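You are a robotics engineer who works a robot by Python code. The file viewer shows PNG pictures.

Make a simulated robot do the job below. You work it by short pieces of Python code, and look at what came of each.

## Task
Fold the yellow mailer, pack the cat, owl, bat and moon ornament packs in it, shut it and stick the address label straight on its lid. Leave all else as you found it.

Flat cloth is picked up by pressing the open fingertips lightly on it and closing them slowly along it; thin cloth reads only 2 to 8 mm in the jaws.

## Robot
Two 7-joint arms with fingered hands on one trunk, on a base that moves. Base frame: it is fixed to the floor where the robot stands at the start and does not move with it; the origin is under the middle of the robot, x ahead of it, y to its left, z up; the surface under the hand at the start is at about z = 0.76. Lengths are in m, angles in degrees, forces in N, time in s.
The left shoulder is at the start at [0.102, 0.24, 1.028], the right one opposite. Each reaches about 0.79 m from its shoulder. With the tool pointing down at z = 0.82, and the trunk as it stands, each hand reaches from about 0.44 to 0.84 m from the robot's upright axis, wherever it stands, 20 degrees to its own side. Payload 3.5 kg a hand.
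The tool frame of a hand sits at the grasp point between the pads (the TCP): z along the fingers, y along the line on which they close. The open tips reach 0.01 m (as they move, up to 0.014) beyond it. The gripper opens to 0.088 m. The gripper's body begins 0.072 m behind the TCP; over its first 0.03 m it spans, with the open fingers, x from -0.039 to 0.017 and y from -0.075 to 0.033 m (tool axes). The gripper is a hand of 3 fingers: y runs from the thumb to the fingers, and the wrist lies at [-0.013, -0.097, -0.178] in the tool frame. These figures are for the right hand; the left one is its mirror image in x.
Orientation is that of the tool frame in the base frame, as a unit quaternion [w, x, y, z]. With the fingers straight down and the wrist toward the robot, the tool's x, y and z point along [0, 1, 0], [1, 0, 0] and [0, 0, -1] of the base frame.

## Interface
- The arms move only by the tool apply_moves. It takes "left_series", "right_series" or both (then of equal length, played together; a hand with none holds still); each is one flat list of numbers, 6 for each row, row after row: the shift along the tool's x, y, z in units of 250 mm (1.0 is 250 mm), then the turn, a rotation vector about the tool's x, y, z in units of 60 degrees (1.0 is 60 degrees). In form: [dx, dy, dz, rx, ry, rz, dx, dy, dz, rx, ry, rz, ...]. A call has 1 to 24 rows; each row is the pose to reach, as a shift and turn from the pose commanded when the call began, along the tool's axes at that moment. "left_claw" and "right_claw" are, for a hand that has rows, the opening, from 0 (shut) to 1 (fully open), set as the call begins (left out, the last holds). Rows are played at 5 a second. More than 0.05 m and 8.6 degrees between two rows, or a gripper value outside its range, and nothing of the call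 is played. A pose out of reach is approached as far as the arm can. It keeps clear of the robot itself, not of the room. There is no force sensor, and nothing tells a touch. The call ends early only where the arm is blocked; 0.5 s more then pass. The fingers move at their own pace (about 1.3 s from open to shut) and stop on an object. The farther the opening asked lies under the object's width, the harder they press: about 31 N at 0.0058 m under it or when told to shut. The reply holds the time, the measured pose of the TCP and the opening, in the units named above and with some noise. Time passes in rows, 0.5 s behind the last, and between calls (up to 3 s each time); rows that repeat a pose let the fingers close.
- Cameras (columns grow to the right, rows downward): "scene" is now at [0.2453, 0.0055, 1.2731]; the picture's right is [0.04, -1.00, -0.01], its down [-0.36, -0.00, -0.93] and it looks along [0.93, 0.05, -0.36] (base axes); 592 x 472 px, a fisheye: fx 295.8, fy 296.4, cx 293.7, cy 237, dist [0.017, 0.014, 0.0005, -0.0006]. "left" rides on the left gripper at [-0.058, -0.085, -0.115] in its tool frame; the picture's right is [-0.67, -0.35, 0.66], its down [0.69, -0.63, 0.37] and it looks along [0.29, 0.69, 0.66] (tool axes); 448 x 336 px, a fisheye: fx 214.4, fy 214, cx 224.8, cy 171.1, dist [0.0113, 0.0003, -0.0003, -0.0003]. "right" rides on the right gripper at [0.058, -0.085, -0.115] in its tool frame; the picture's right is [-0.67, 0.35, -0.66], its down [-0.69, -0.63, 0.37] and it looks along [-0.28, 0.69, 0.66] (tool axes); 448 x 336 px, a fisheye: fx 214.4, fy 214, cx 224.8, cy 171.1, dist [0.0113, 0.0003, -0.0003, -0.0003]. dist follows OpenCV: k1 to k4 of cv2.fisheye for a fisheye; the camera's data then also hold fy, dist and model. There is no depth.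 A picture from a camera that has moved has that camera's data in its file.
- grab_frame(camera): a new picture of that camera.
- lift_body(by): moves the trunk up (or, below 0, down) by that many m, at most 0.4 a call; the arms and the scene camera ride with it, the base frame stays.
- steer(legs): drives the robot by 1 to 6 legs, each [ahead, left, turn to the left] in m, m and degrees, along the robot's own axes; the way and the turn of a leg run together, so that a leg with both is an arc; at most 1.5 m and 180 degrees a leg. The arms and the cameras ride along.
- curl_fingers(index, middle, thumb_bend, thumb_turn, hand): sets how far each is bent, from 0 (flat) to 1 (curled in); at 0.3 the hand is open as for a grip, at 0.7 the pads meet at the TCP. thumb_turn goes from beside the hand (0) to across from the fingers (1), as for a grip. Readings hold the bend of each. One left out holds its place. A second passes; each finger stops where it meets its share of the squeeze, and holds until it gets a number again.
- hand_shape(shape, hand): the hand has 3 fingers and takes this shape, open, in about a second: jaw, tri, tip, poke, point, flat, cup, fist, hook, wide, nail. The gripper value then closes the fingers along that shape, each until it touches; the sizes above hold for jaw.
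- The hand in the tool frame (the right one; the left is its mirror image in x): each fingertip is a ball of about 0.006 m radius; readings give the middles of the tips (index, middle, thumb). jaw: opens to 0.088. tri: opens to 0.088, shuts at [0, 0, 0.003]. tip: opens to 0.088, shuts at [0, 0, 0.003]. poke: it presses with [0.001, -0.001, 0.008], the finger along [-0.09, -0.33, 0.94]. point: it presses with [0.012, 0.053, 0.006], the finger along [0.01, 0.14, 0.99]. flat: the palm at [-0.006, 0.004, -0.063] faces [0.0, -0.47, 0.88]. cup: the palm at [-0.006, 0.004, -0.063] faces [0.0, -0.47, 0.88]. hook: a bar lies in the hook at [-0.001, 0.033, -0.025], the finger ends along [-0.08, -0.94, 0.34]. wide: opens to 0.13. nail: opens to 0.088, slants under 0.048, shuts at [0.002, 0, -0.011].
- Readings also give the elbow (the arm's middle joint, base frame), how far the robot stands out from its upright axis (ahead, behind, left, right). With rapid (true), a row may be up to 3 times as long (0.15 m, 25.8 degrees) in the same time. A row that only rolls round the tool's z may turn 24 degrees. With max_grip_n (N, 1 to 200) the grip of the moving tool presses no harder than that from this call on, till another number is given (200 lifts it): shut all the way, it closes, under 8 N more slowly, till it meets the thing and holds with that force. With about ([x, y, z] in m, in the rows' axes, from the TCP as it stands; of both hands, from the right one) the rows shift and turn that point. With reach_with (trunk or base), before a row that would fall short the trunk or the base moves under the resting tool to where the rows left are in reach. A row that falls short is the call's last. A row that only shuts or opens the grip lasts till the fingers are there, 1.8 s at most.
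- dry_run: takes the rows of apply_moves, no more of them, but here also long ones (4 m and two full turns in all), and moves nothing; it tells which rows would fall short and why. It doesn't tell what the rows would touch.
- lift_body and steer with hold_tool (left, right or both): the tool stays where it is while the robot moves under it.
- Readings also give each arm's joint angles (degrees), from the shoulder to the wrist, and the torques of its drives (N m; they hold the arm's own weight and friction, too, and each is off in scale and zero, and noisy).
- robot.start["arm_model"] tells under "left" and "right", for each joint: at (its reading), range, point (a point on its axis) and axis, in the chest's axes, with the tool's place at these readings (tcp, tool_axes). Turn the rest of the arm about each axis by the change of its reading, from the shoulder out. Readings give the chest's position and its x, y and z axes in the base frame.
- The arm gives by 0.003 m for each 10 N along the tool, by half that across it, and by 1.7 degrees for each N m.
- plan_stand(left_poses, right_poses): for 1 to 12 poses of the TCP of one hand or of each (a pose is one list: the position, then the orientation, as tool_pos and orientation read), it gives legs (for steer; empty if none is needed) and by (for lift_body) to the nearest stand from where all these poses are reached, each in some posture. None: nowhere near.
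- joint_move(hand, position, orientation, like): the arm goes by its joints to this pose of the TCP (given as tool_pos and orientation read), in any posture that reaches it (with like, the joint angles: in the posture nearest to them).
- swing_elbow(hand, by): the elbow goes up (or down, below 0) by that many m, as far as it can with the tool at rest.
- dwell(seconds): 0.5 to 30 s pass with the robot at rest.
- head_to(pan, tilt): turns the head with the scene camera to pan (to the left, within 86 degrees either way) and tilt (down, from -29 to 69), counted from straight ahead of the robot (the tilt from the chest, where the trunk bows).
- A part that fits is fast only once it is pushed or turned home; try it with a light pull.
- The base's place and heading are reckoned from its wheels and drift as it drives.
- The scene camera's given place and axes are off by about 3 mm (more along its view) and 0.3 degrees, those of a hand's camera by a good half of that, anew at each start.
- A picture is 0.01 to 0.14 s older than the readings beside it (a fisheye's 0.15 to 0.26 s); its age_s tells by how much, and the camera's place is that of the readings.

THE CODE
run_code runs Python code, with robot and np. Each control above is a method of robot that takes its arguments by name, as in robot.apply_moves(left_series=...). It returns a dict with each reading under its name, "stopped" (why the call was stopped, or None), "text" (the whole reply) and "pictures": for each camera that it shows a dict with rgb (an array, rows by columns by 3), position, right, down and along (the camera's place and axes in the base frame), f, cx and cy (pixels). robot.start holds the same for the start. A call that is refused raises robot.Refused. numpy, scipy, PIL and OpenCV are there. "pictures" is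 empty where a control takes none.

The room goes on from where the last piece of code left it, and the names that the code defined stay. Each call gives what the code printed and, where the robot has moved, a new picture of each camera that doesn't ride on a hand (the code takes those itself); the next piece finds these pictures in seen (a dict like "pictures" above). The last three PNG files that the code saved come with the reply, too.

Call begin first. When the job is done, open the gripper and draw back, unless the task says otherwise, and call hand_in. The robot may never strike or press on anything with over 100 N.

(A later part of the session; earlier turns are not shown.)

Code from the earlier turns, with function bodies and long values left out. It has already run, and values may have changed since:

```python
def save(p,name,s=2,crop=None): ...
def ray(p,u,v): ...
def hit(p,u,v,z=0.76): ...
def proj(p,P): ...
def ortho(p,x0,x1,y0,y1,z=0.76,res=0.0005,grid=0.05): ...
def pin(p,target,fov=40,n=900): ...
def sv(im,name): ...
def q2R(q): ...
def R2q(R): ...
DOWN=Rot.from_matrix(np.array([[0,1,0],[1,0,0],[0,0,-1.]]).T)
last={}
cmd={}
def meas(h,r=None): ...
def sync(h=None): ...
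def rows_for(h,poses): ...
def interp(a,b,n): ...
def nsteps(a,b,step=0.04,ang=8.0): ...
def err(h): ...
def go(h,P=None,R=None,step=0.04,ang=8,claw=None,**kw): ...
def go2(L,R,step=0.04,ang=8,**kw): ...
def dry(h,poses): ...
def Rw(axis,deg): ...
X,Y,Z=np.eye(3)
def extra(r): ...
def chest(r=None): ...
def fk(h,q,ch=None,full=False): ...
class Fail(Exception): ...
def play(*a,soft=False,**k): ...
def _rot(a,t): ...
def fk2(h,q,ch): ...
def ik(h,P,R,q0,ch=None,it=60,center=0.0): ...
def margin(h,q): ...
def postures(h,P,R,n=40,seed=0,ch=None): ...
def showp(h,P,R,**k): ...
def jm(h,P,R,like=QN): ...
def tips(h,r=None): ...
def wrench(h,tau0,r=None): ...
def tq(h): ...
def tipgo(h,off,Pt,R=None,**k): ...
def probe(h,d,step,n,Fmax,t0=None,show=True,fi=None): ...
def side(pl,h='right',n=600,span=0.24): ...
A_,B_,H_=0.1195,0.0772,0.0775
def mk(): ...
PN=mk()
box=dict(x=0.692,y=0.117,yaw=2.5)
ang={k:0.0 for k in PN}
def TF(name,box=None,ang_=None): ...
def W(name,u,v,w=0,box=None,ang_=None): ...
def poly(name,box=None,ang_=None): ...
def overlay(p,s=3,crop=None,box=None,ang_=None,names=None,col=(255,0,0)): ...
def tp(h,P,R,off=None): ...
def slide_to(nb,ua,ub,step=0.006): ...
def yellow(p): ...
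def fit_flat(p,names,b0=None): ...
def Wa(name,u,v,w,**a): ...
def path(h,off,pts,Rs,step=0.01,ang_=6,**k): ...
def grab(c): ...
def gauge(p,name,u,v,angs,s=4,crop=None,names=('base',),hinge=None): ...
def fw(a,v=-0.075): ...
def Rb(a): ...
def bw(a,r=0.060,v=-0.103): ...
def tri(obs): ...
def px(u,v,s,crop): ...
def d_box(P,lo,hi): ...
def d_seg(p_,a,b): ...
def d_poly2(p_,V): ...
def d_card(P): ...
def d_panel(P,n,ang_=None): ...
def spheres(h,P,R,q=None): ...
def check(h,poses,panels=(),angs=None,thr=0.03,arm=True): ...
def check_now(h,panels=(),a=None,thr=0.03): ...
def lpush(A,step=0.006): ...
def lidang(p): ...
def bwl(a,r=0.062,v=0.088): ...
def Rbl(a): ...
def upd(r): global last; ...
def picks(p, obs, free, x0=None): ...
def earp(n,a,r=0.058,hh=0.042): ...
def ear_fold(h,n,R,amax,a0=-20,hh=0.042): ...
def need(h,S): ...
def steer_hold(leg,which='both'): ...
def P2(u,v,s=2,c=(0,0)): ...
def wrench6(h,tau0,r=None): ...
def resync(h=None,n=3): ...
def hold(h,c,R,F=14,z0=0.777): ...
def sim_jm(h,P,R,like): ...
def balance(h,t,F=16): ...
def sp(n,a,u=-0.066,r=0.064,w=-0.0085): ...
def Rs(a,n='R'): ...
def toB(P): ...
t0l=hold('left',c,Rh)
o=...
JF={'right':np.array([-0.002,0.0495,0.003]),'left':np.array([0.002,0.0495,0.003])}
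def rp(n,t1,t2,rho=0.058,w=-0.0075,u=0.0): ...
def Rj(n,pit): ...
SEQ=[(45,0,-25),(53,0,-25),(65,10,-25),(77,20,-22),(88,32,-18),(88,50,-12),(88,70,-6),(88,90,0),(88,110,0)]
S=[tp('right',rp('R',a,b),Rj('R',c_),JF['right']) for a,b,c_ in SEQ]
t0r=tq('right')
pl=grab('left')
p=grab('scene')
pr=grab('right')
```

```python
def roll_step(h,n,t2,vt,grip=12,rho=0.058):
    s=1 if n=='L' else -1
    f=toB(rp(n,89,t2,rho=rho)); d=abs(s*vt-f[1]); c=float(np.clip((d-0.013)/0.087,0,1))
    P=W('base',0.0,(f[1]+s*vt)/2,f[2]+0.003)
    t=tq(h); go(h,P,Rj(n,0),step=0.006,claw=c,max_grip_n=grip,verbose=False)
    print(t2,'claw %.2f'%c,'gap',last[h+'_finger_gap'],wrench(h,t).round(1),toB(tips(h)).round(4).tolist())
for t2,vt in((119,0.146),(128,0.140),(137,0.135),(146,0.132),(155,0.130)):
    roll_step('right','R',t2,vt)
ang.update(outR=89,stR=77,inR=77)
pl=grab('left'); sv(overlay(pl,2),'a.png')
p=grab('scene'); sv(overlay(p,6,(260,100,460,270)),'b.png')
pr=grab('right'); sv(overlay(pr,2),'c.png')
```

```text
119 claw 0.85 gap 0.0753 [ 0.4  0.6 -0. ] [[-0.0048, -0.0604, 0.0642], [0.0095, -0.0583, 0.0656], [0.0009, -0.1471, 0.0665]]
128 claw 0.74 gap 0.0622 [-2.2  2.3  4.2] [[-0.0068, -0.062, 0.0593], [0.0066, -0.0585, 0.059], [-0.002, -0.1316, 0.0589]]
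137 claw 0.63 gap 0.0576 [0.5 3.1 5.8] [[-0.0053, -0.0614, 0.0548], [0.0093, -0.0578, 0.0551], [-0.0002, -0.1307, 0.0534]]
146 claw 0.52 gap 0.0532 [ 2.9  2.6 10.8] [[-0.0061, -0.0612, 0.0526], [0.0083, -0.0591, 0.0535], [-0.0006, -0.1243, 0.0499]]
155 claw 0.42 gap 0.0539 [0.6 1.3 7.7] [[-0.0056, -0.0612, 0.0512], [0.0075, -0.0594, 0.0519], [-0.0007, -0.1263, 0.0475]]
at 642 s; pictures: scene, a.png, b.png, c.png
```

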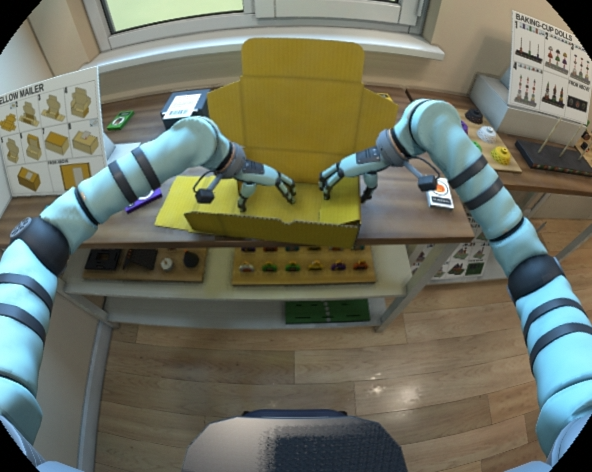

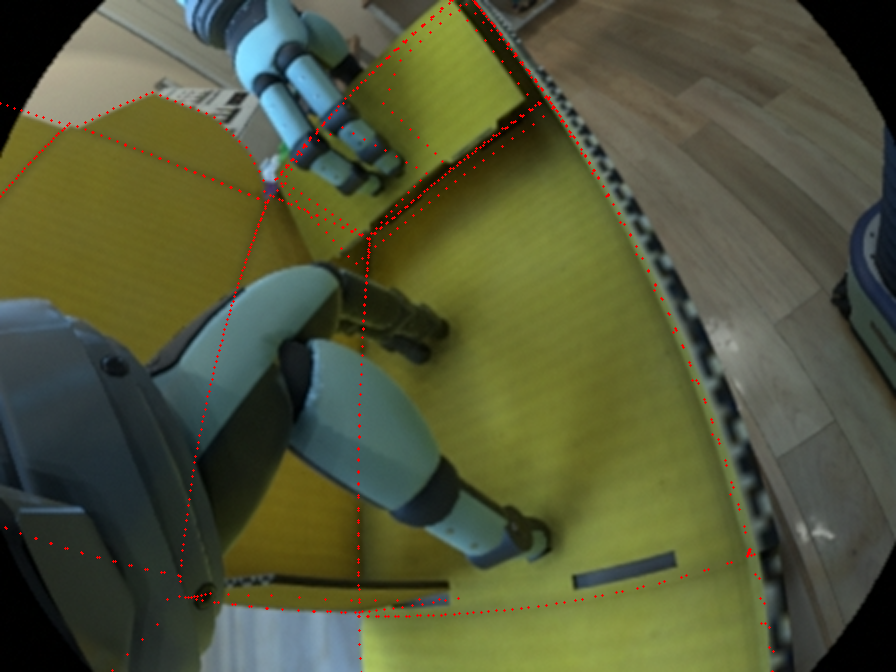

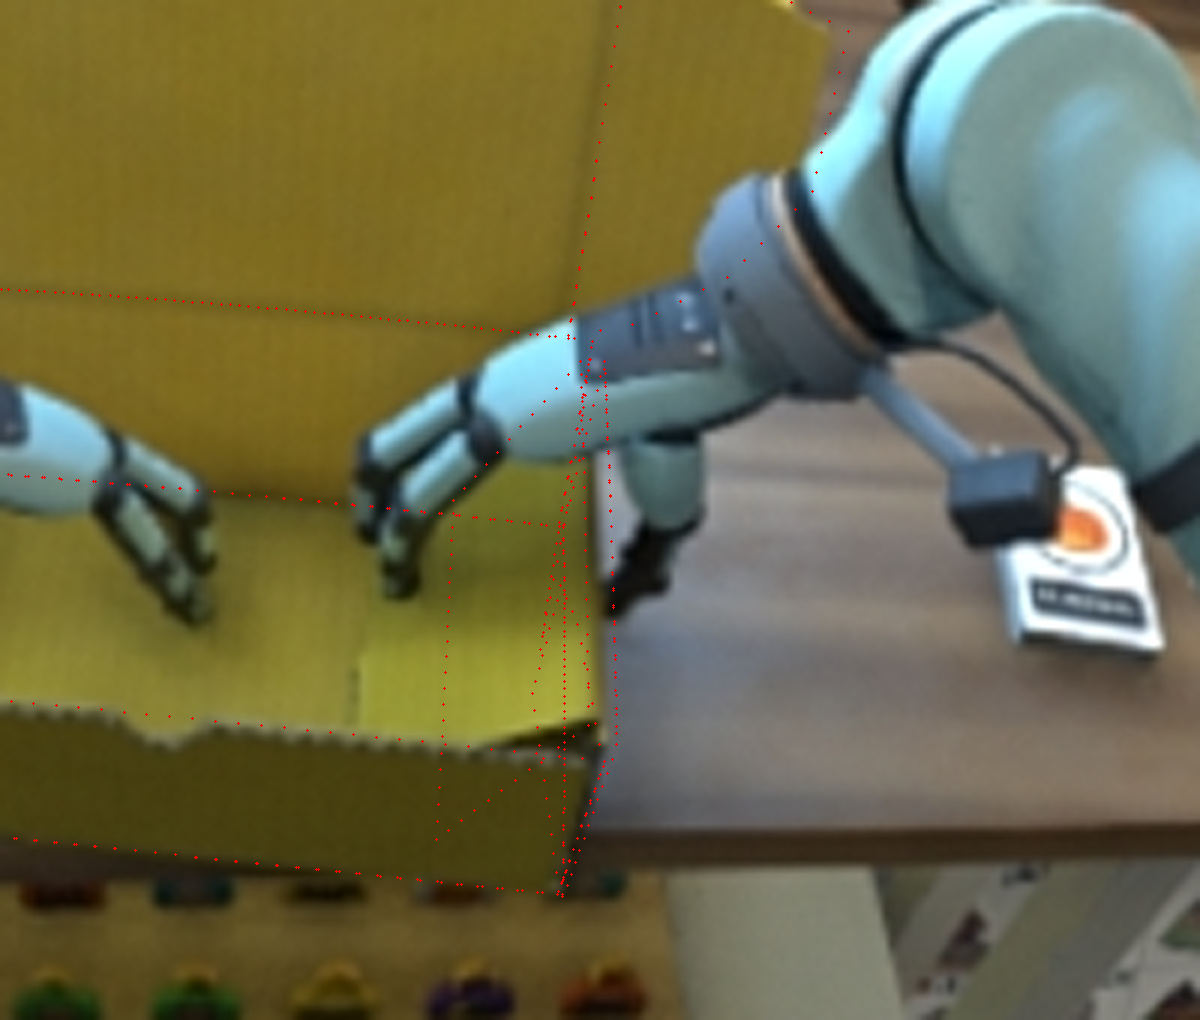

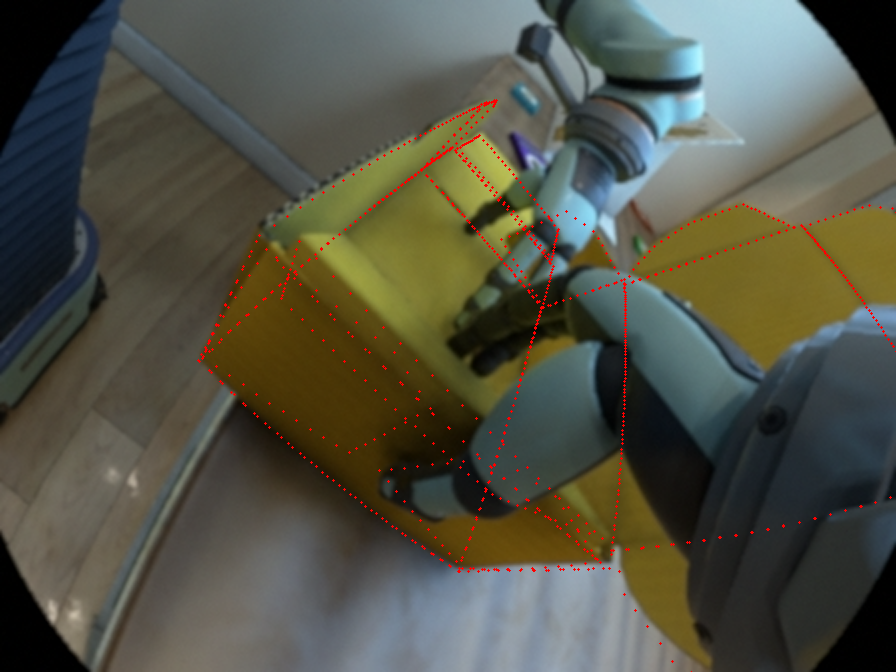

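```python
pr_stuck=pr; pl_stuck=pl
t=tq('right')
P=W('base',0.0,-0.100,0.058)
go('right',P,Rj('R',0),step=0.004,claw=0.75); print(wrench('right',t).round(1),toB(tips('right')).round(4).tolist())
pr=grab('right'); pl=grab('left')
a=pin(pr_stuck,W('base',-0.03,-0.115,0.07),60,800); b=pin(pr,W('base',-0.03,-0.115,0.07),60,800)
sv(np.hstack([a,b]),'a.png')
a=pin(pl_stuck,W('base',0,-0.10,0.06),60,800); b=pin(pl,W('base',0,-0.10,0.06),60,800)
sv(np.hstack([a,b]),'b.png')
```

```text
right at [0.5418 0.0083 0.8216] err mm [ 0.8 -0.8  2.4] ang [ 0.2 -0.1 -0. ] gap 0.0662
[ -0.5  -7.5 -33.1] [[-0.0039, -0.0635, 0.0562], [0.0098, -0.0642, 0.0564], [0.0014, -0.1404, 0.0572]]
at 646 s; pictures: scene, a.png, b.png
```

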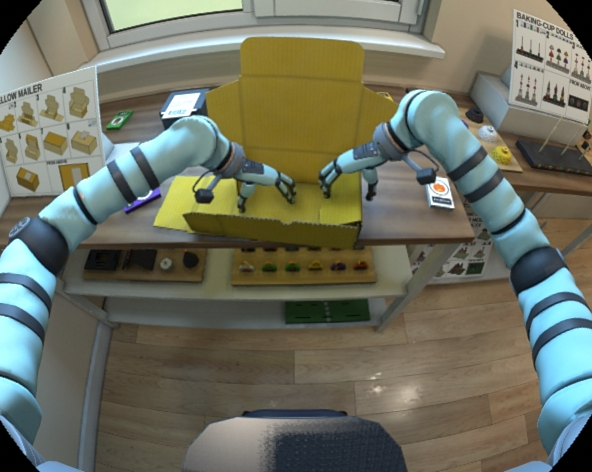

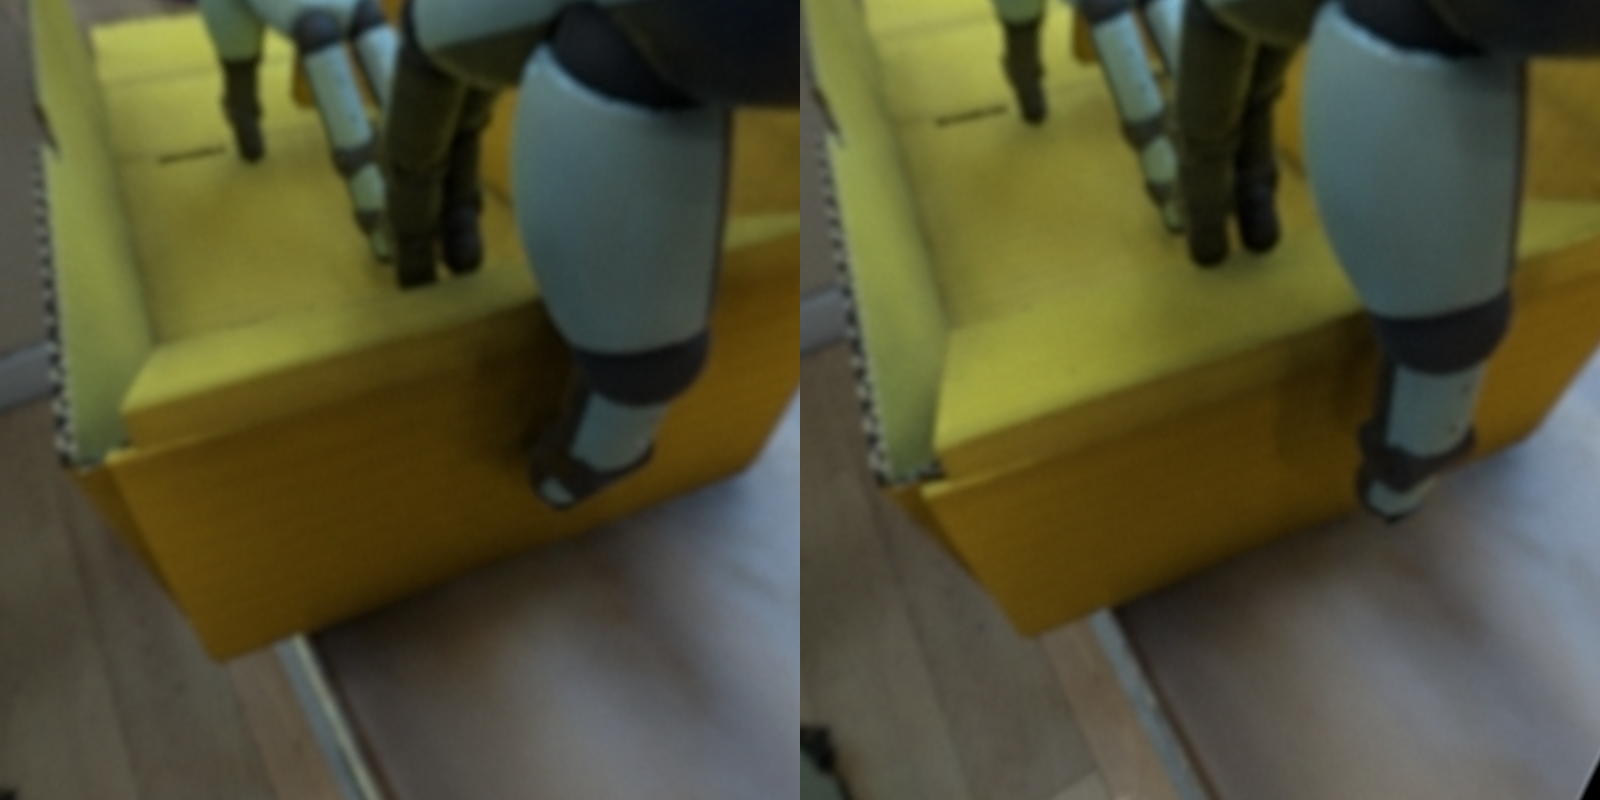

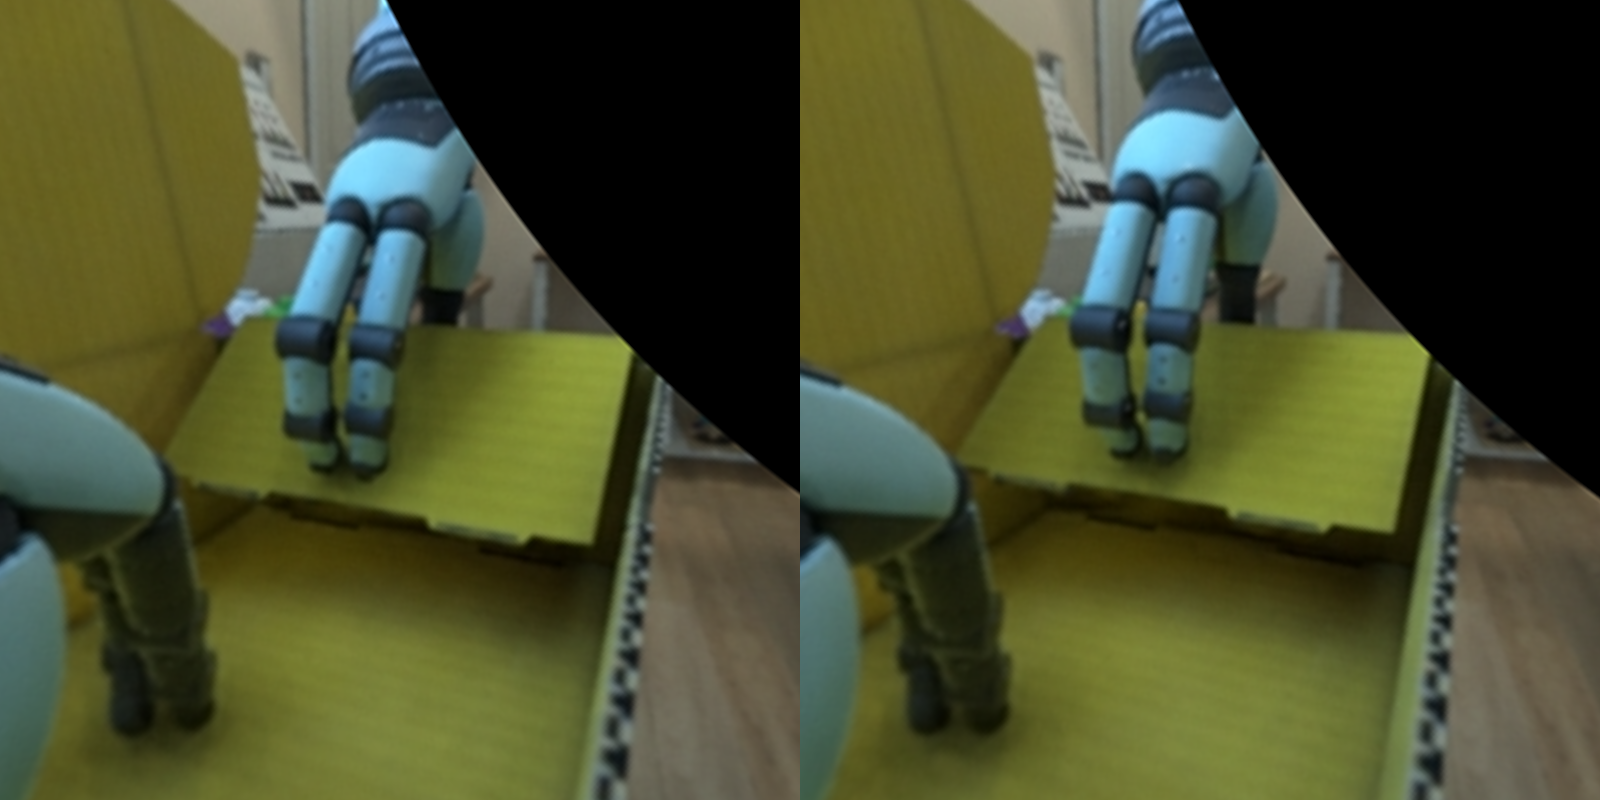

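```python
path('right',JF['right'],[W('base',0,-0.055,0.075),W('base',0,-0.06,0.10),W('base',0,-0.075,0.135),W('base',0,-0.10,0.17),W('base',-0.02,-0.16,0.19)],Rj('R',0),step=0.012,rc=1.0)
ang.update(outR=60,stR=25,inR=45)
pl=grab('left'); sv(overlay(pl,4,(110,0,340,150)),'a.png')
p=grab('scene'); sv(overlay(p,6,(260,100,460,270)),'b.png')
pr=grab('right'); sv(overlay(pr,2),'c.png')
```

```text
right at [ 0.5063 -0.0985  0.9571] err mm [ 0.4 -1.6  2.9] ang [ 0.2 -0.1 -0. ] gap 0.081
at 654 s; pictures: scene, a.png, b.png, c.png
```

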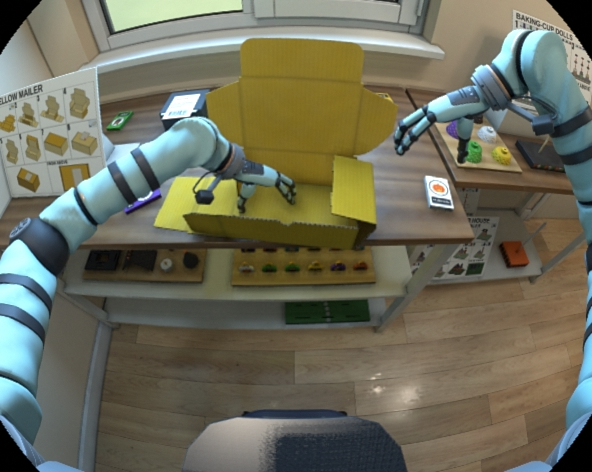

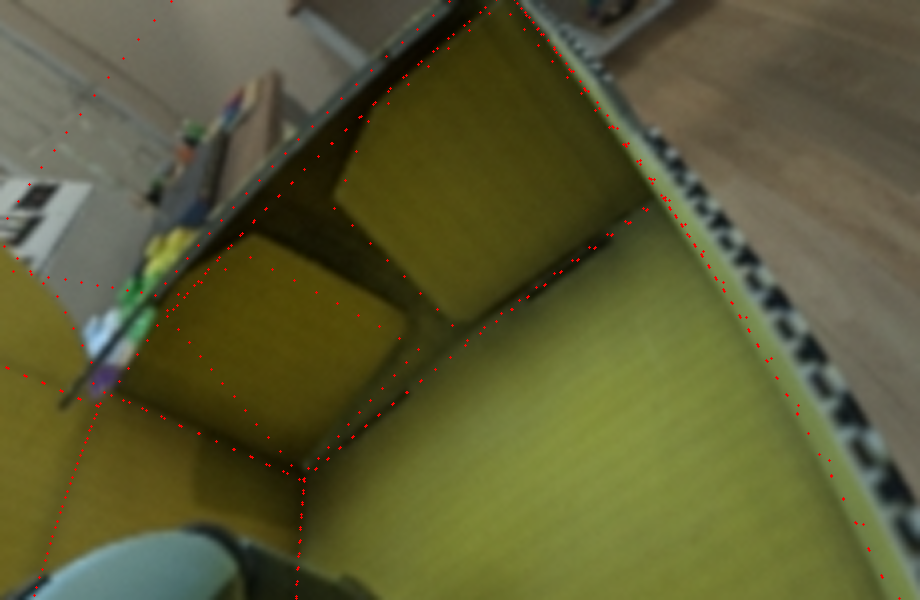

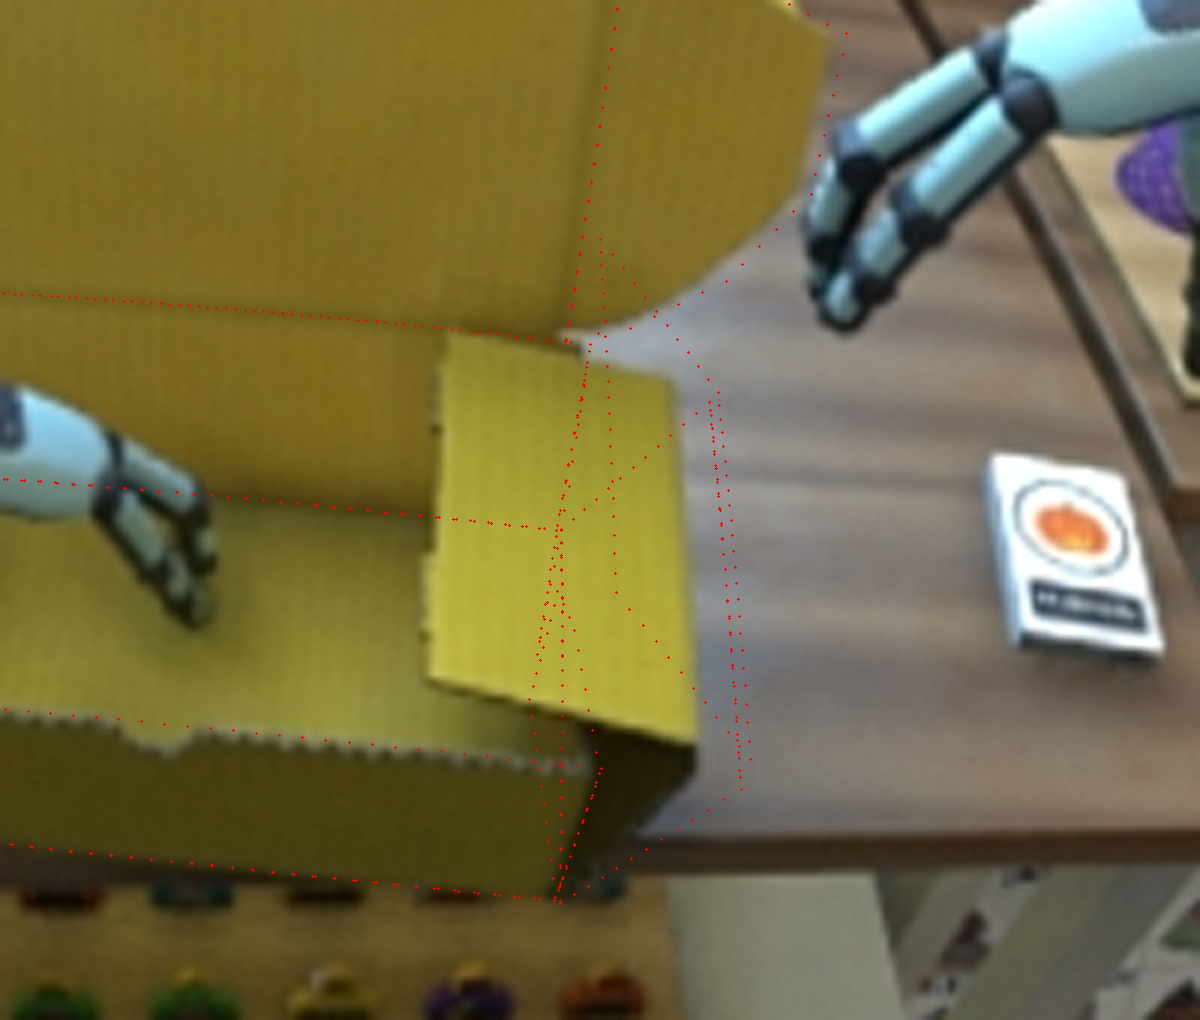

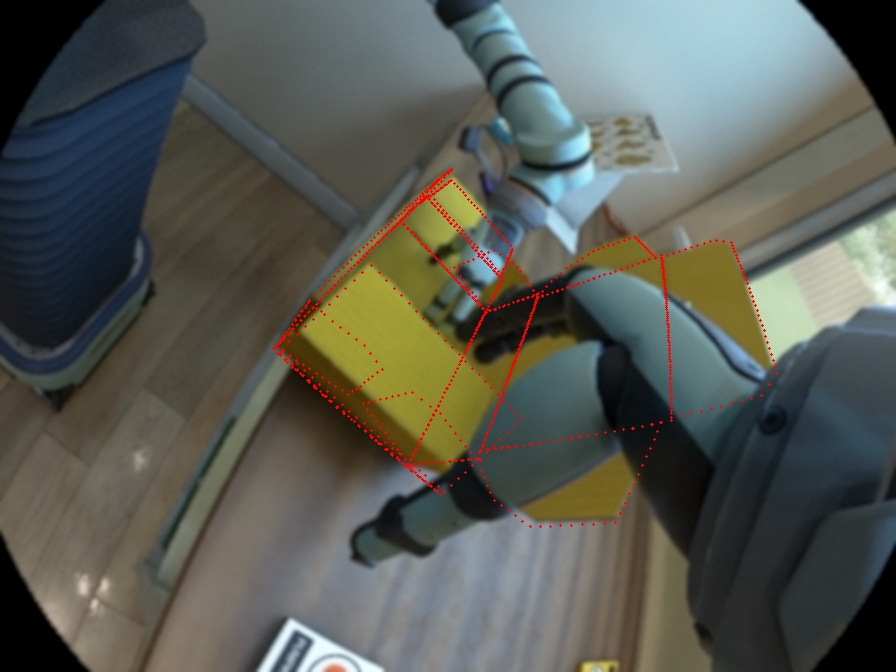

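```python
import inspect
ps=grab('scene'); pl=grab('left'); pr=grab('right')
from PIL import Image
def big(p,name,s=2,crop=None):
    im=Image.fromarray(np.asarray(p['rgb']).astype(np.uint8))
    if crop: im=im.crop(crop)
    im=im.resize((int(im.width*s),int(im.height*s)),Image.LANCZOS); im.save(name)
big(ps,'s.png',2); big(pl,'l.png',2); big(pr,'r.png',2)
```

```text
at 657 s; pictures: s.png, l.png, r.png
```

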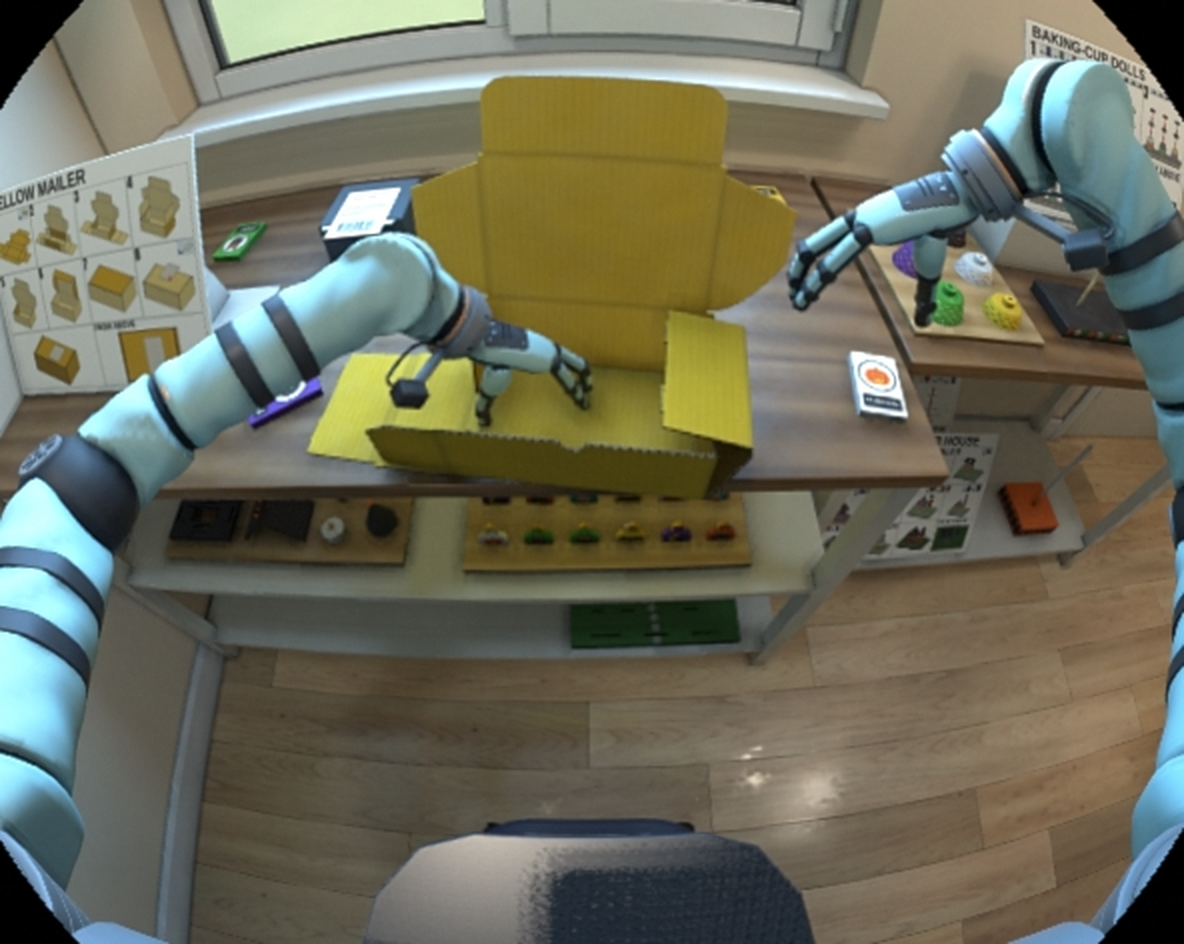

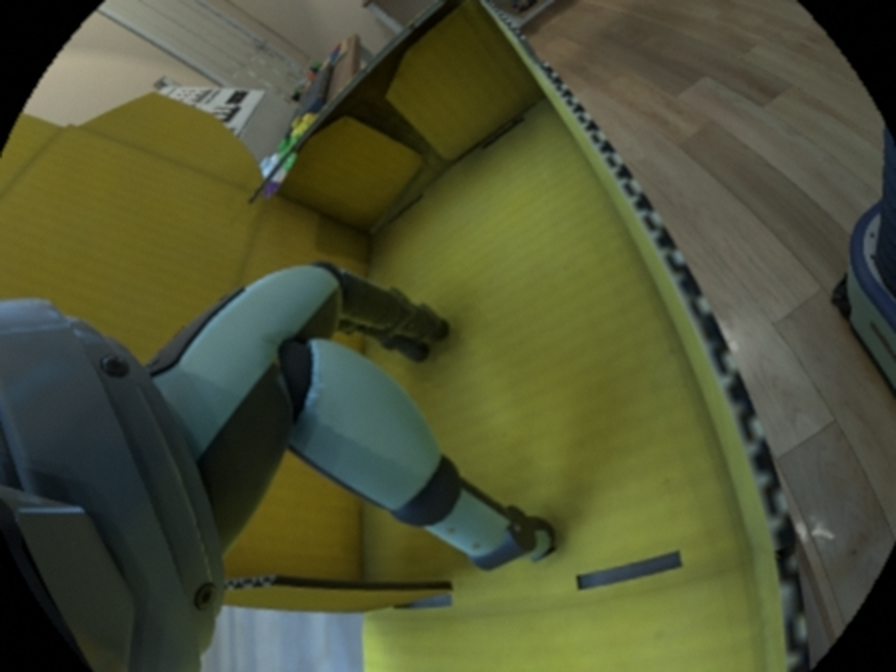

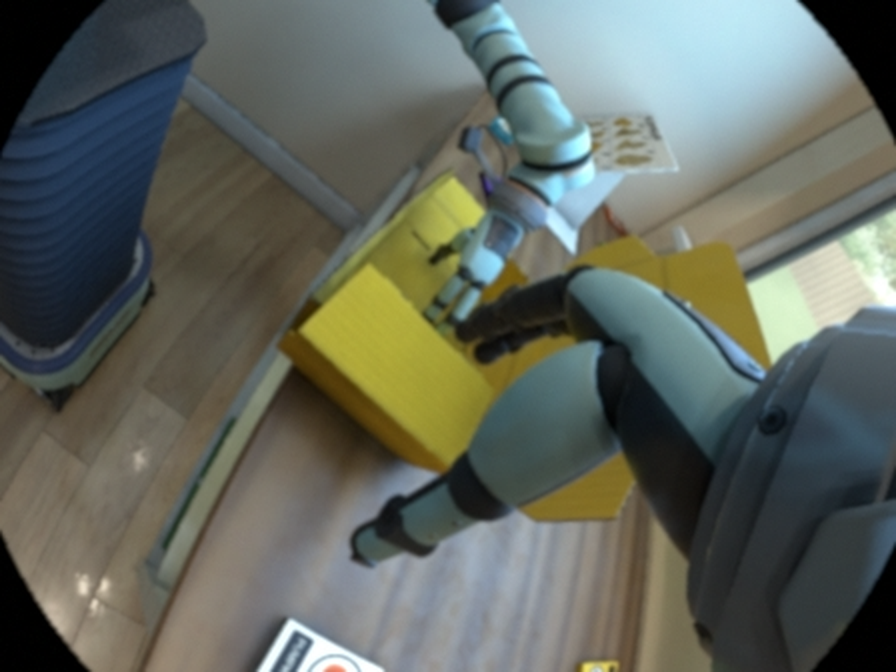

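```python
ang.update(outR=70,stR=25,inR=65)
sv(overlay(ps,6,(300,130,410,260),names=['outR','stR','inR','front','feR','beR']),'a.png')
sv(overlay(pl,5,(110,0,290,150),names=['outR','stR','inR','feR','beR','base']),'b.png')
save(pl,'c.png',5,(110,0,290,150))
print(toB(tips('left')).round(4))
pl0=pl
```

```text
[[ 0.0115  0.0039  0.0094]
 [ 0.0233  0.008   0.0072]
 [-0.0204  0.0991  0.0083]]
at 657 s; pictures: a.png, b.png, c.png
```

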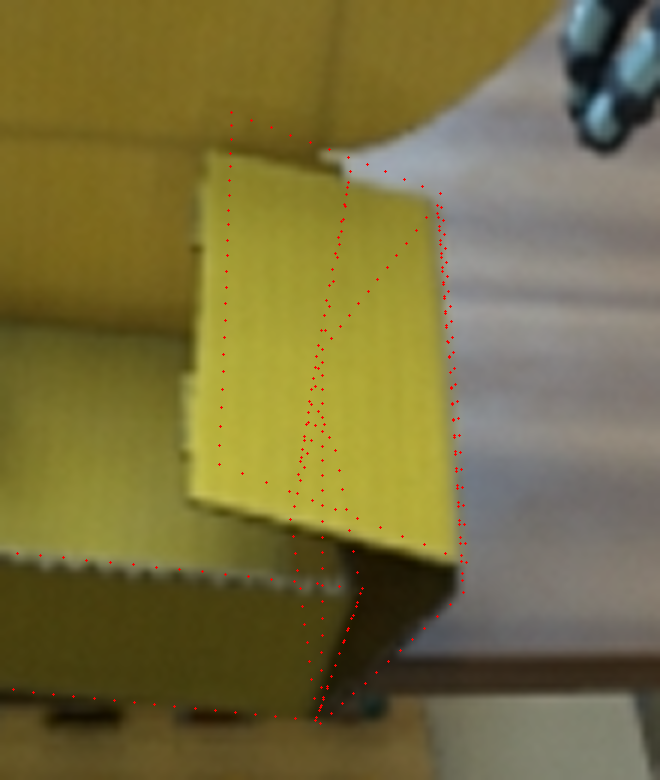

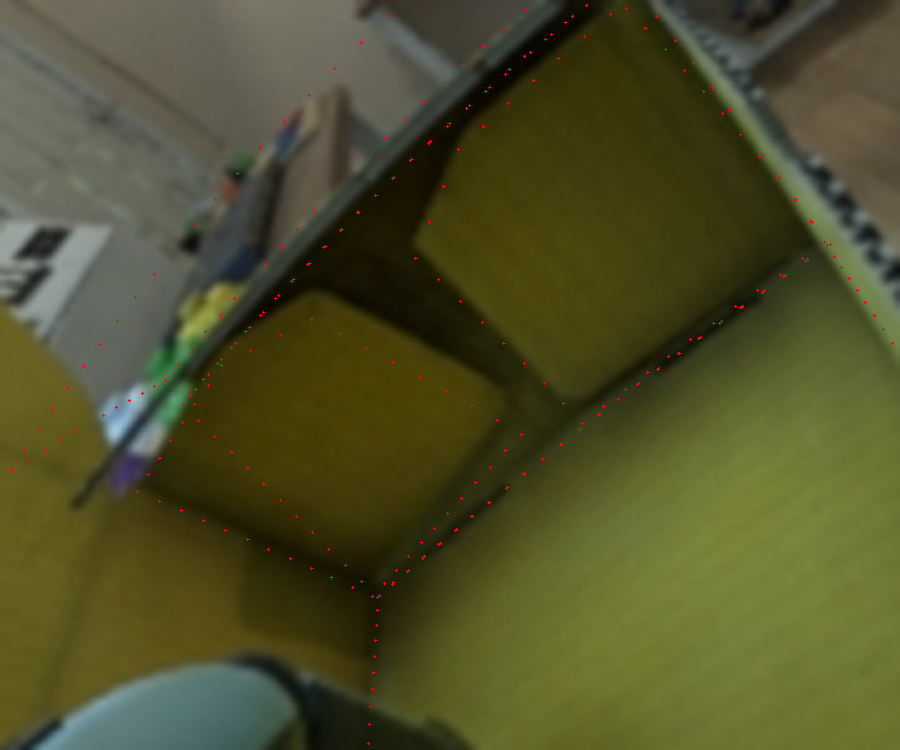

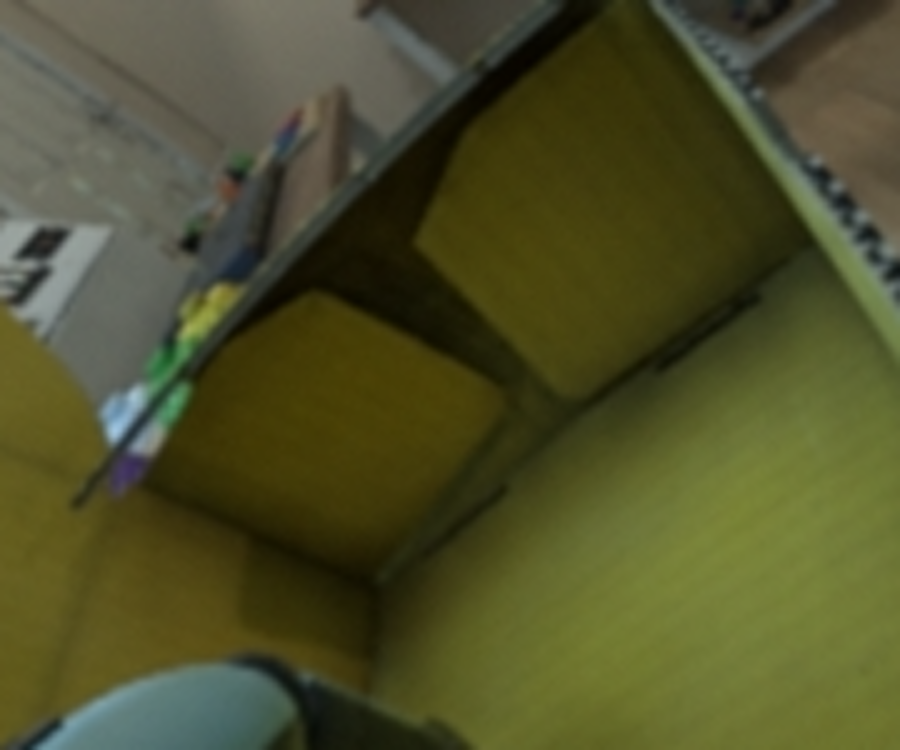

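```python
c=(110,0); f=lambda u,v: px(u,v,5,c)
print(picks(pl,[('beR',0.0792,-0.19,f(505,392)),('beR',0.1372,-0.19,f(318,292))],['beR','back']))
print(picks(pl,[('feR',-0.0792,-0.19,f(568,402)),('feR',-0.1372,-0.19,f(415,242)),('feR',-0.1492,-0.167,f(467,128))],['feR','front']))
c=(300,130); g=lambda u,v: px(u,v,6,c)
print(picks(ps,[('inR',0.071,-0.2825,g(207,150)),('inR',-0.071,-0.2825,g(188,496)),('inR',-0.074,-0.207,g(455,562)),('inR',0.074,-0.207,g(432,203))],['outR','stR','inR']))
sv(overlay(ps,4,(170,20,420,260),names=['back','lid','tuck','dfR','dfL','front','feL','beL']),'a.png')
```

```text
({'beR': 81.8757, 'back': 78.7566}, np.float64(1.6))
({'feR': 94.5782, 'front': 83.465}, np.float64(1.4))
({'outR': 68.4712, 'stR': 60.4527, 'inR': 41.1674}, np.float64(0.8))
at 657 s; pictures: a.png
```

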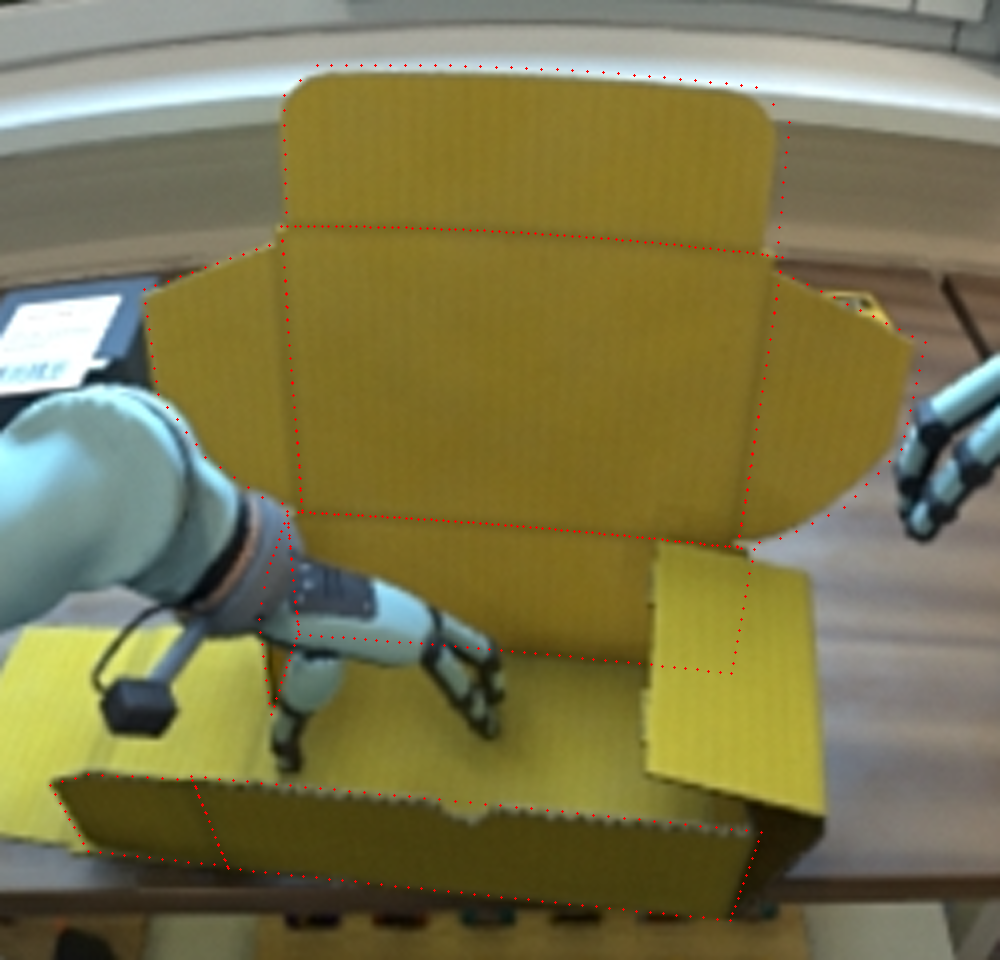

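```python
ang.update(outR=68.5,stR=50,inR=52,back=79,front=84,beR=85,feR=95)
print(toB(W('inR',0,-0.2825)), toB(W('inR',0,-0.207)))
Rd=Rw(Z,box['yaw'])*DOWN
P1=W('base',-0.005,-0.10,0.19); P2=W('base',0,-0.04,0.15); P3=W('base',0,-0.04,0.055)
S=interp(cmd['right'],(P1,Rd),12)+interp((P1,Rd),(P2,Rd),3)+interp((P2,Rd),(P3,Rd),4)
print(dry('right',S)['text'])
check('right',S[2::2],panels=['lid','dfR','inR','front','back','tuck'])
print(last['right_joint angles'])
```

```text
[-5.95101763e-17 -6.99331845e-02  9.34340276e-02] [-7.73891854e-17 -1.44397747e-01  8.09729333e-02]
every row is in reach
right fingertips at the last pose, as now bent (base frame): [[0.598, 0.066, 0.815], [0.597, 0.052, 0.813], [0.499, 0.073, 0.817]]
0 [ 75.  64. -29. 102. 122. -97.  20.]  []
1 [ 79.  65. -36. 107. 111. -91.  38.]  []
2 [ 86.  65. -45. 110. 102. -91.  60.]  []
3 [ 94.  63. -55. 111.  97. -96.  83.]  []
4 [ 104.   59.  -67.  109.   98. -102.  106.]  []
5 [ 110.   53.  -75.  105.   98. -104.  118.]  []
6 [ 110.   45.  -79.  100.   95. -101.  120.]  []
7 [105.  44. -80. 100.  88. -99. 121.]  []
8 [ 99.  41. -80.  99.  80. -97. 122.]  [(24, 'palm3', 'inR')]
[73.3, 61.8, -23.5, 93.4, 140.6, -111.5, 0.0]
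at 659 s; pictures: scene
```

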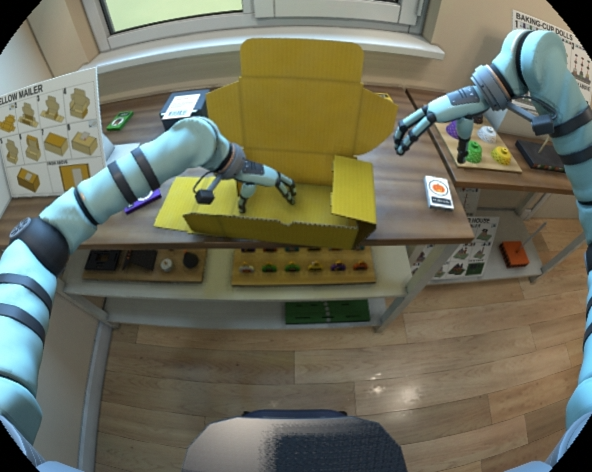

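```python
play(R=S[:15],rc=0.6)
pr1=grab('right')
play(R=S[15:])
pr2=grab('right'); pl1=grab('left')
save(pr1,'a.png',2); save(pr2,'b.png',2)
sv(overlay(pr2,3,names=['feR','beR','base','outR','inR','stR']),'c.png')
```

```text
right at [0.5497 0.068  0.9124] err mm [ 1.4 -0.7  1.2] ang [0.  0.2 0. ] gap 0.0528
right at [0.5473 0.068  0.8171] err mm [-1.  -0.7  0.9] ang [0.1 0.1 0.1] gap 0.0528
at 666 s; pictures: scene, a.png, b.png, c.png
```

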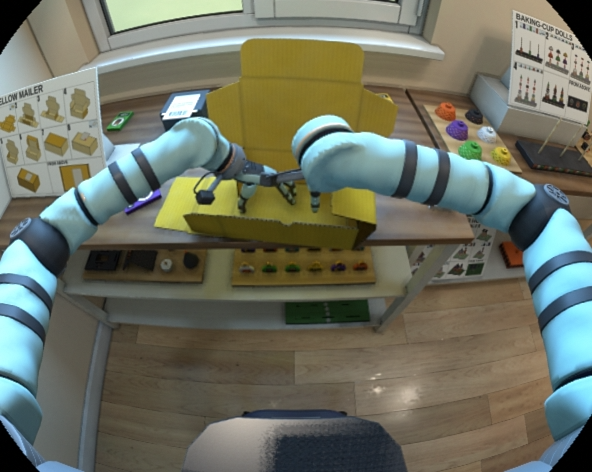

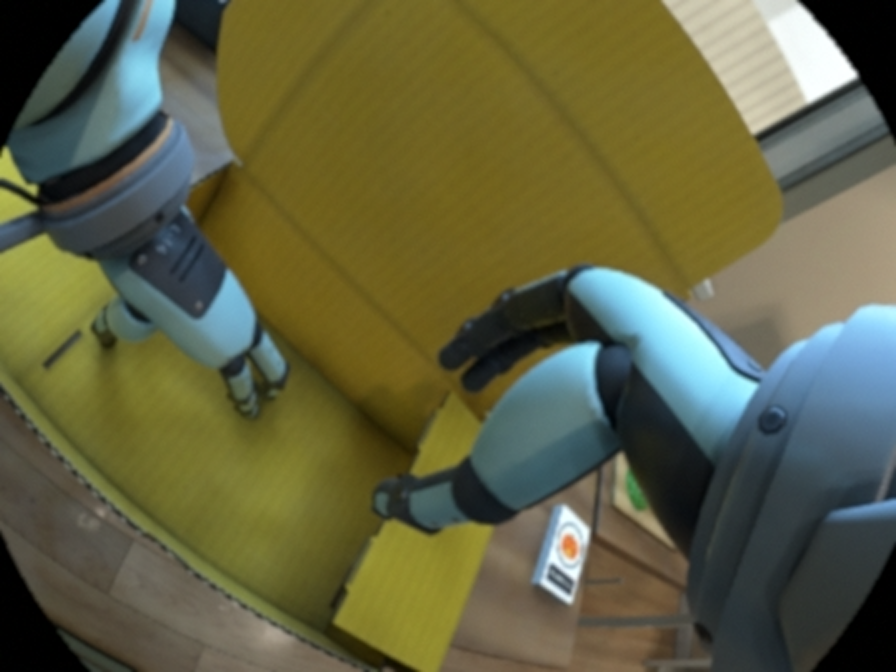

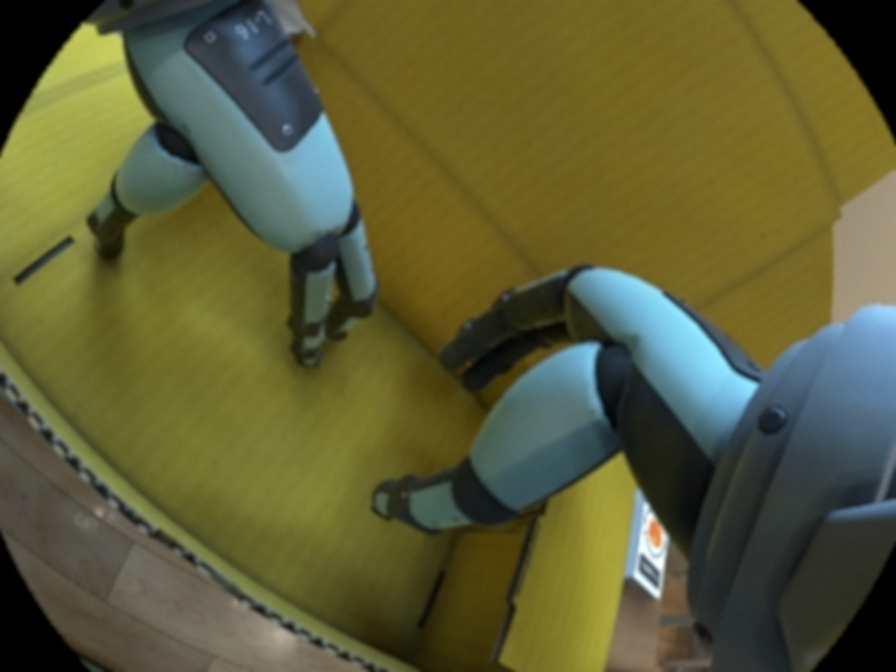

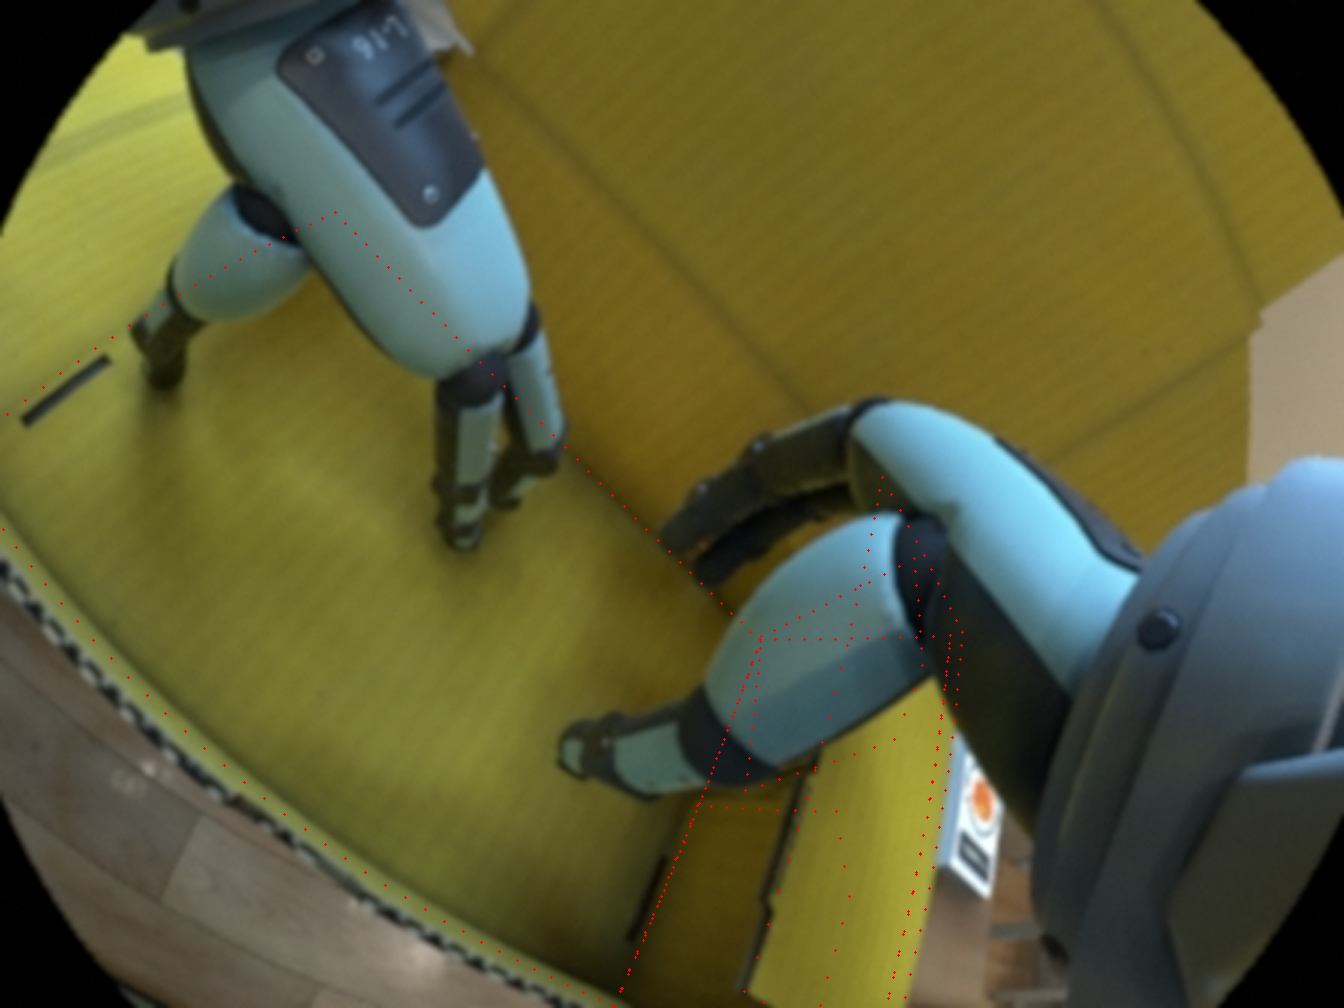

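```python
R7=Rw(Z,box['yaw']+8)*DOWN
go('right',W('base',0,-0.05,0.05),R7,verbose=False)
t=tq('right')
for v in [-0.07,-0.085,-0.095,-0.103,-0.109,-0.113]:
    go('right',W('base',0,v,0.05),step=0.006,verbose=False)
    F=wrench('right',t); print(v,F.round(1),toB(tips('right')).round(4).tolist())
    if np.linalg.norm(F)>7: break
pl1=grab('left'); pr1=grab('right'); save(pl1,'a.png',4,(80,0,330,180)); save(pr1,'b.png',2)
```

```text
-0.07 [-0.1 -0.9 -0.1] [[0.0294, -0.0624, 0.0481], [0.0306, -0.0758, 0.0484], [-0.0347, -0.0759, 0.0485]]
-0.085 [ 1.8  1.6 -0.6] [[0.0315, -0.0762, 0.0485], [0.0327, -0.0897, 0.0488], [-0.0326, -0.0898, 0.0489]]
-0.095 [ 1.1  1.5 -0.4] [[0.0307, -0.0874, 0.048], [0.0319, -0.1008, 0.0483], [-0.0335, -0.101, 0.0484]]
-0.103 [1.7 1.6 0.1] [[0.0302, -0.096, 0.0468], [0.0314, -0.1098, 0.0461], [-0.0339, -0.1096, 0.0472]]
-0.109 [0.1 1.9 0.3] [[0.0311, -0.1007, 0.0481], [0.0326, -0.1139, 0.0485], [-0.034, -0.1138, 0.0491]]
-0.113 [ 1.   5.2 -0.4] [[0.031, -0.1038, 0.0475], [0.0324, -0.117, 0.0479], [-0.0335, -0.1147, 0.0488]]
at 675 s; pictures: scene, a.png, b.png
```

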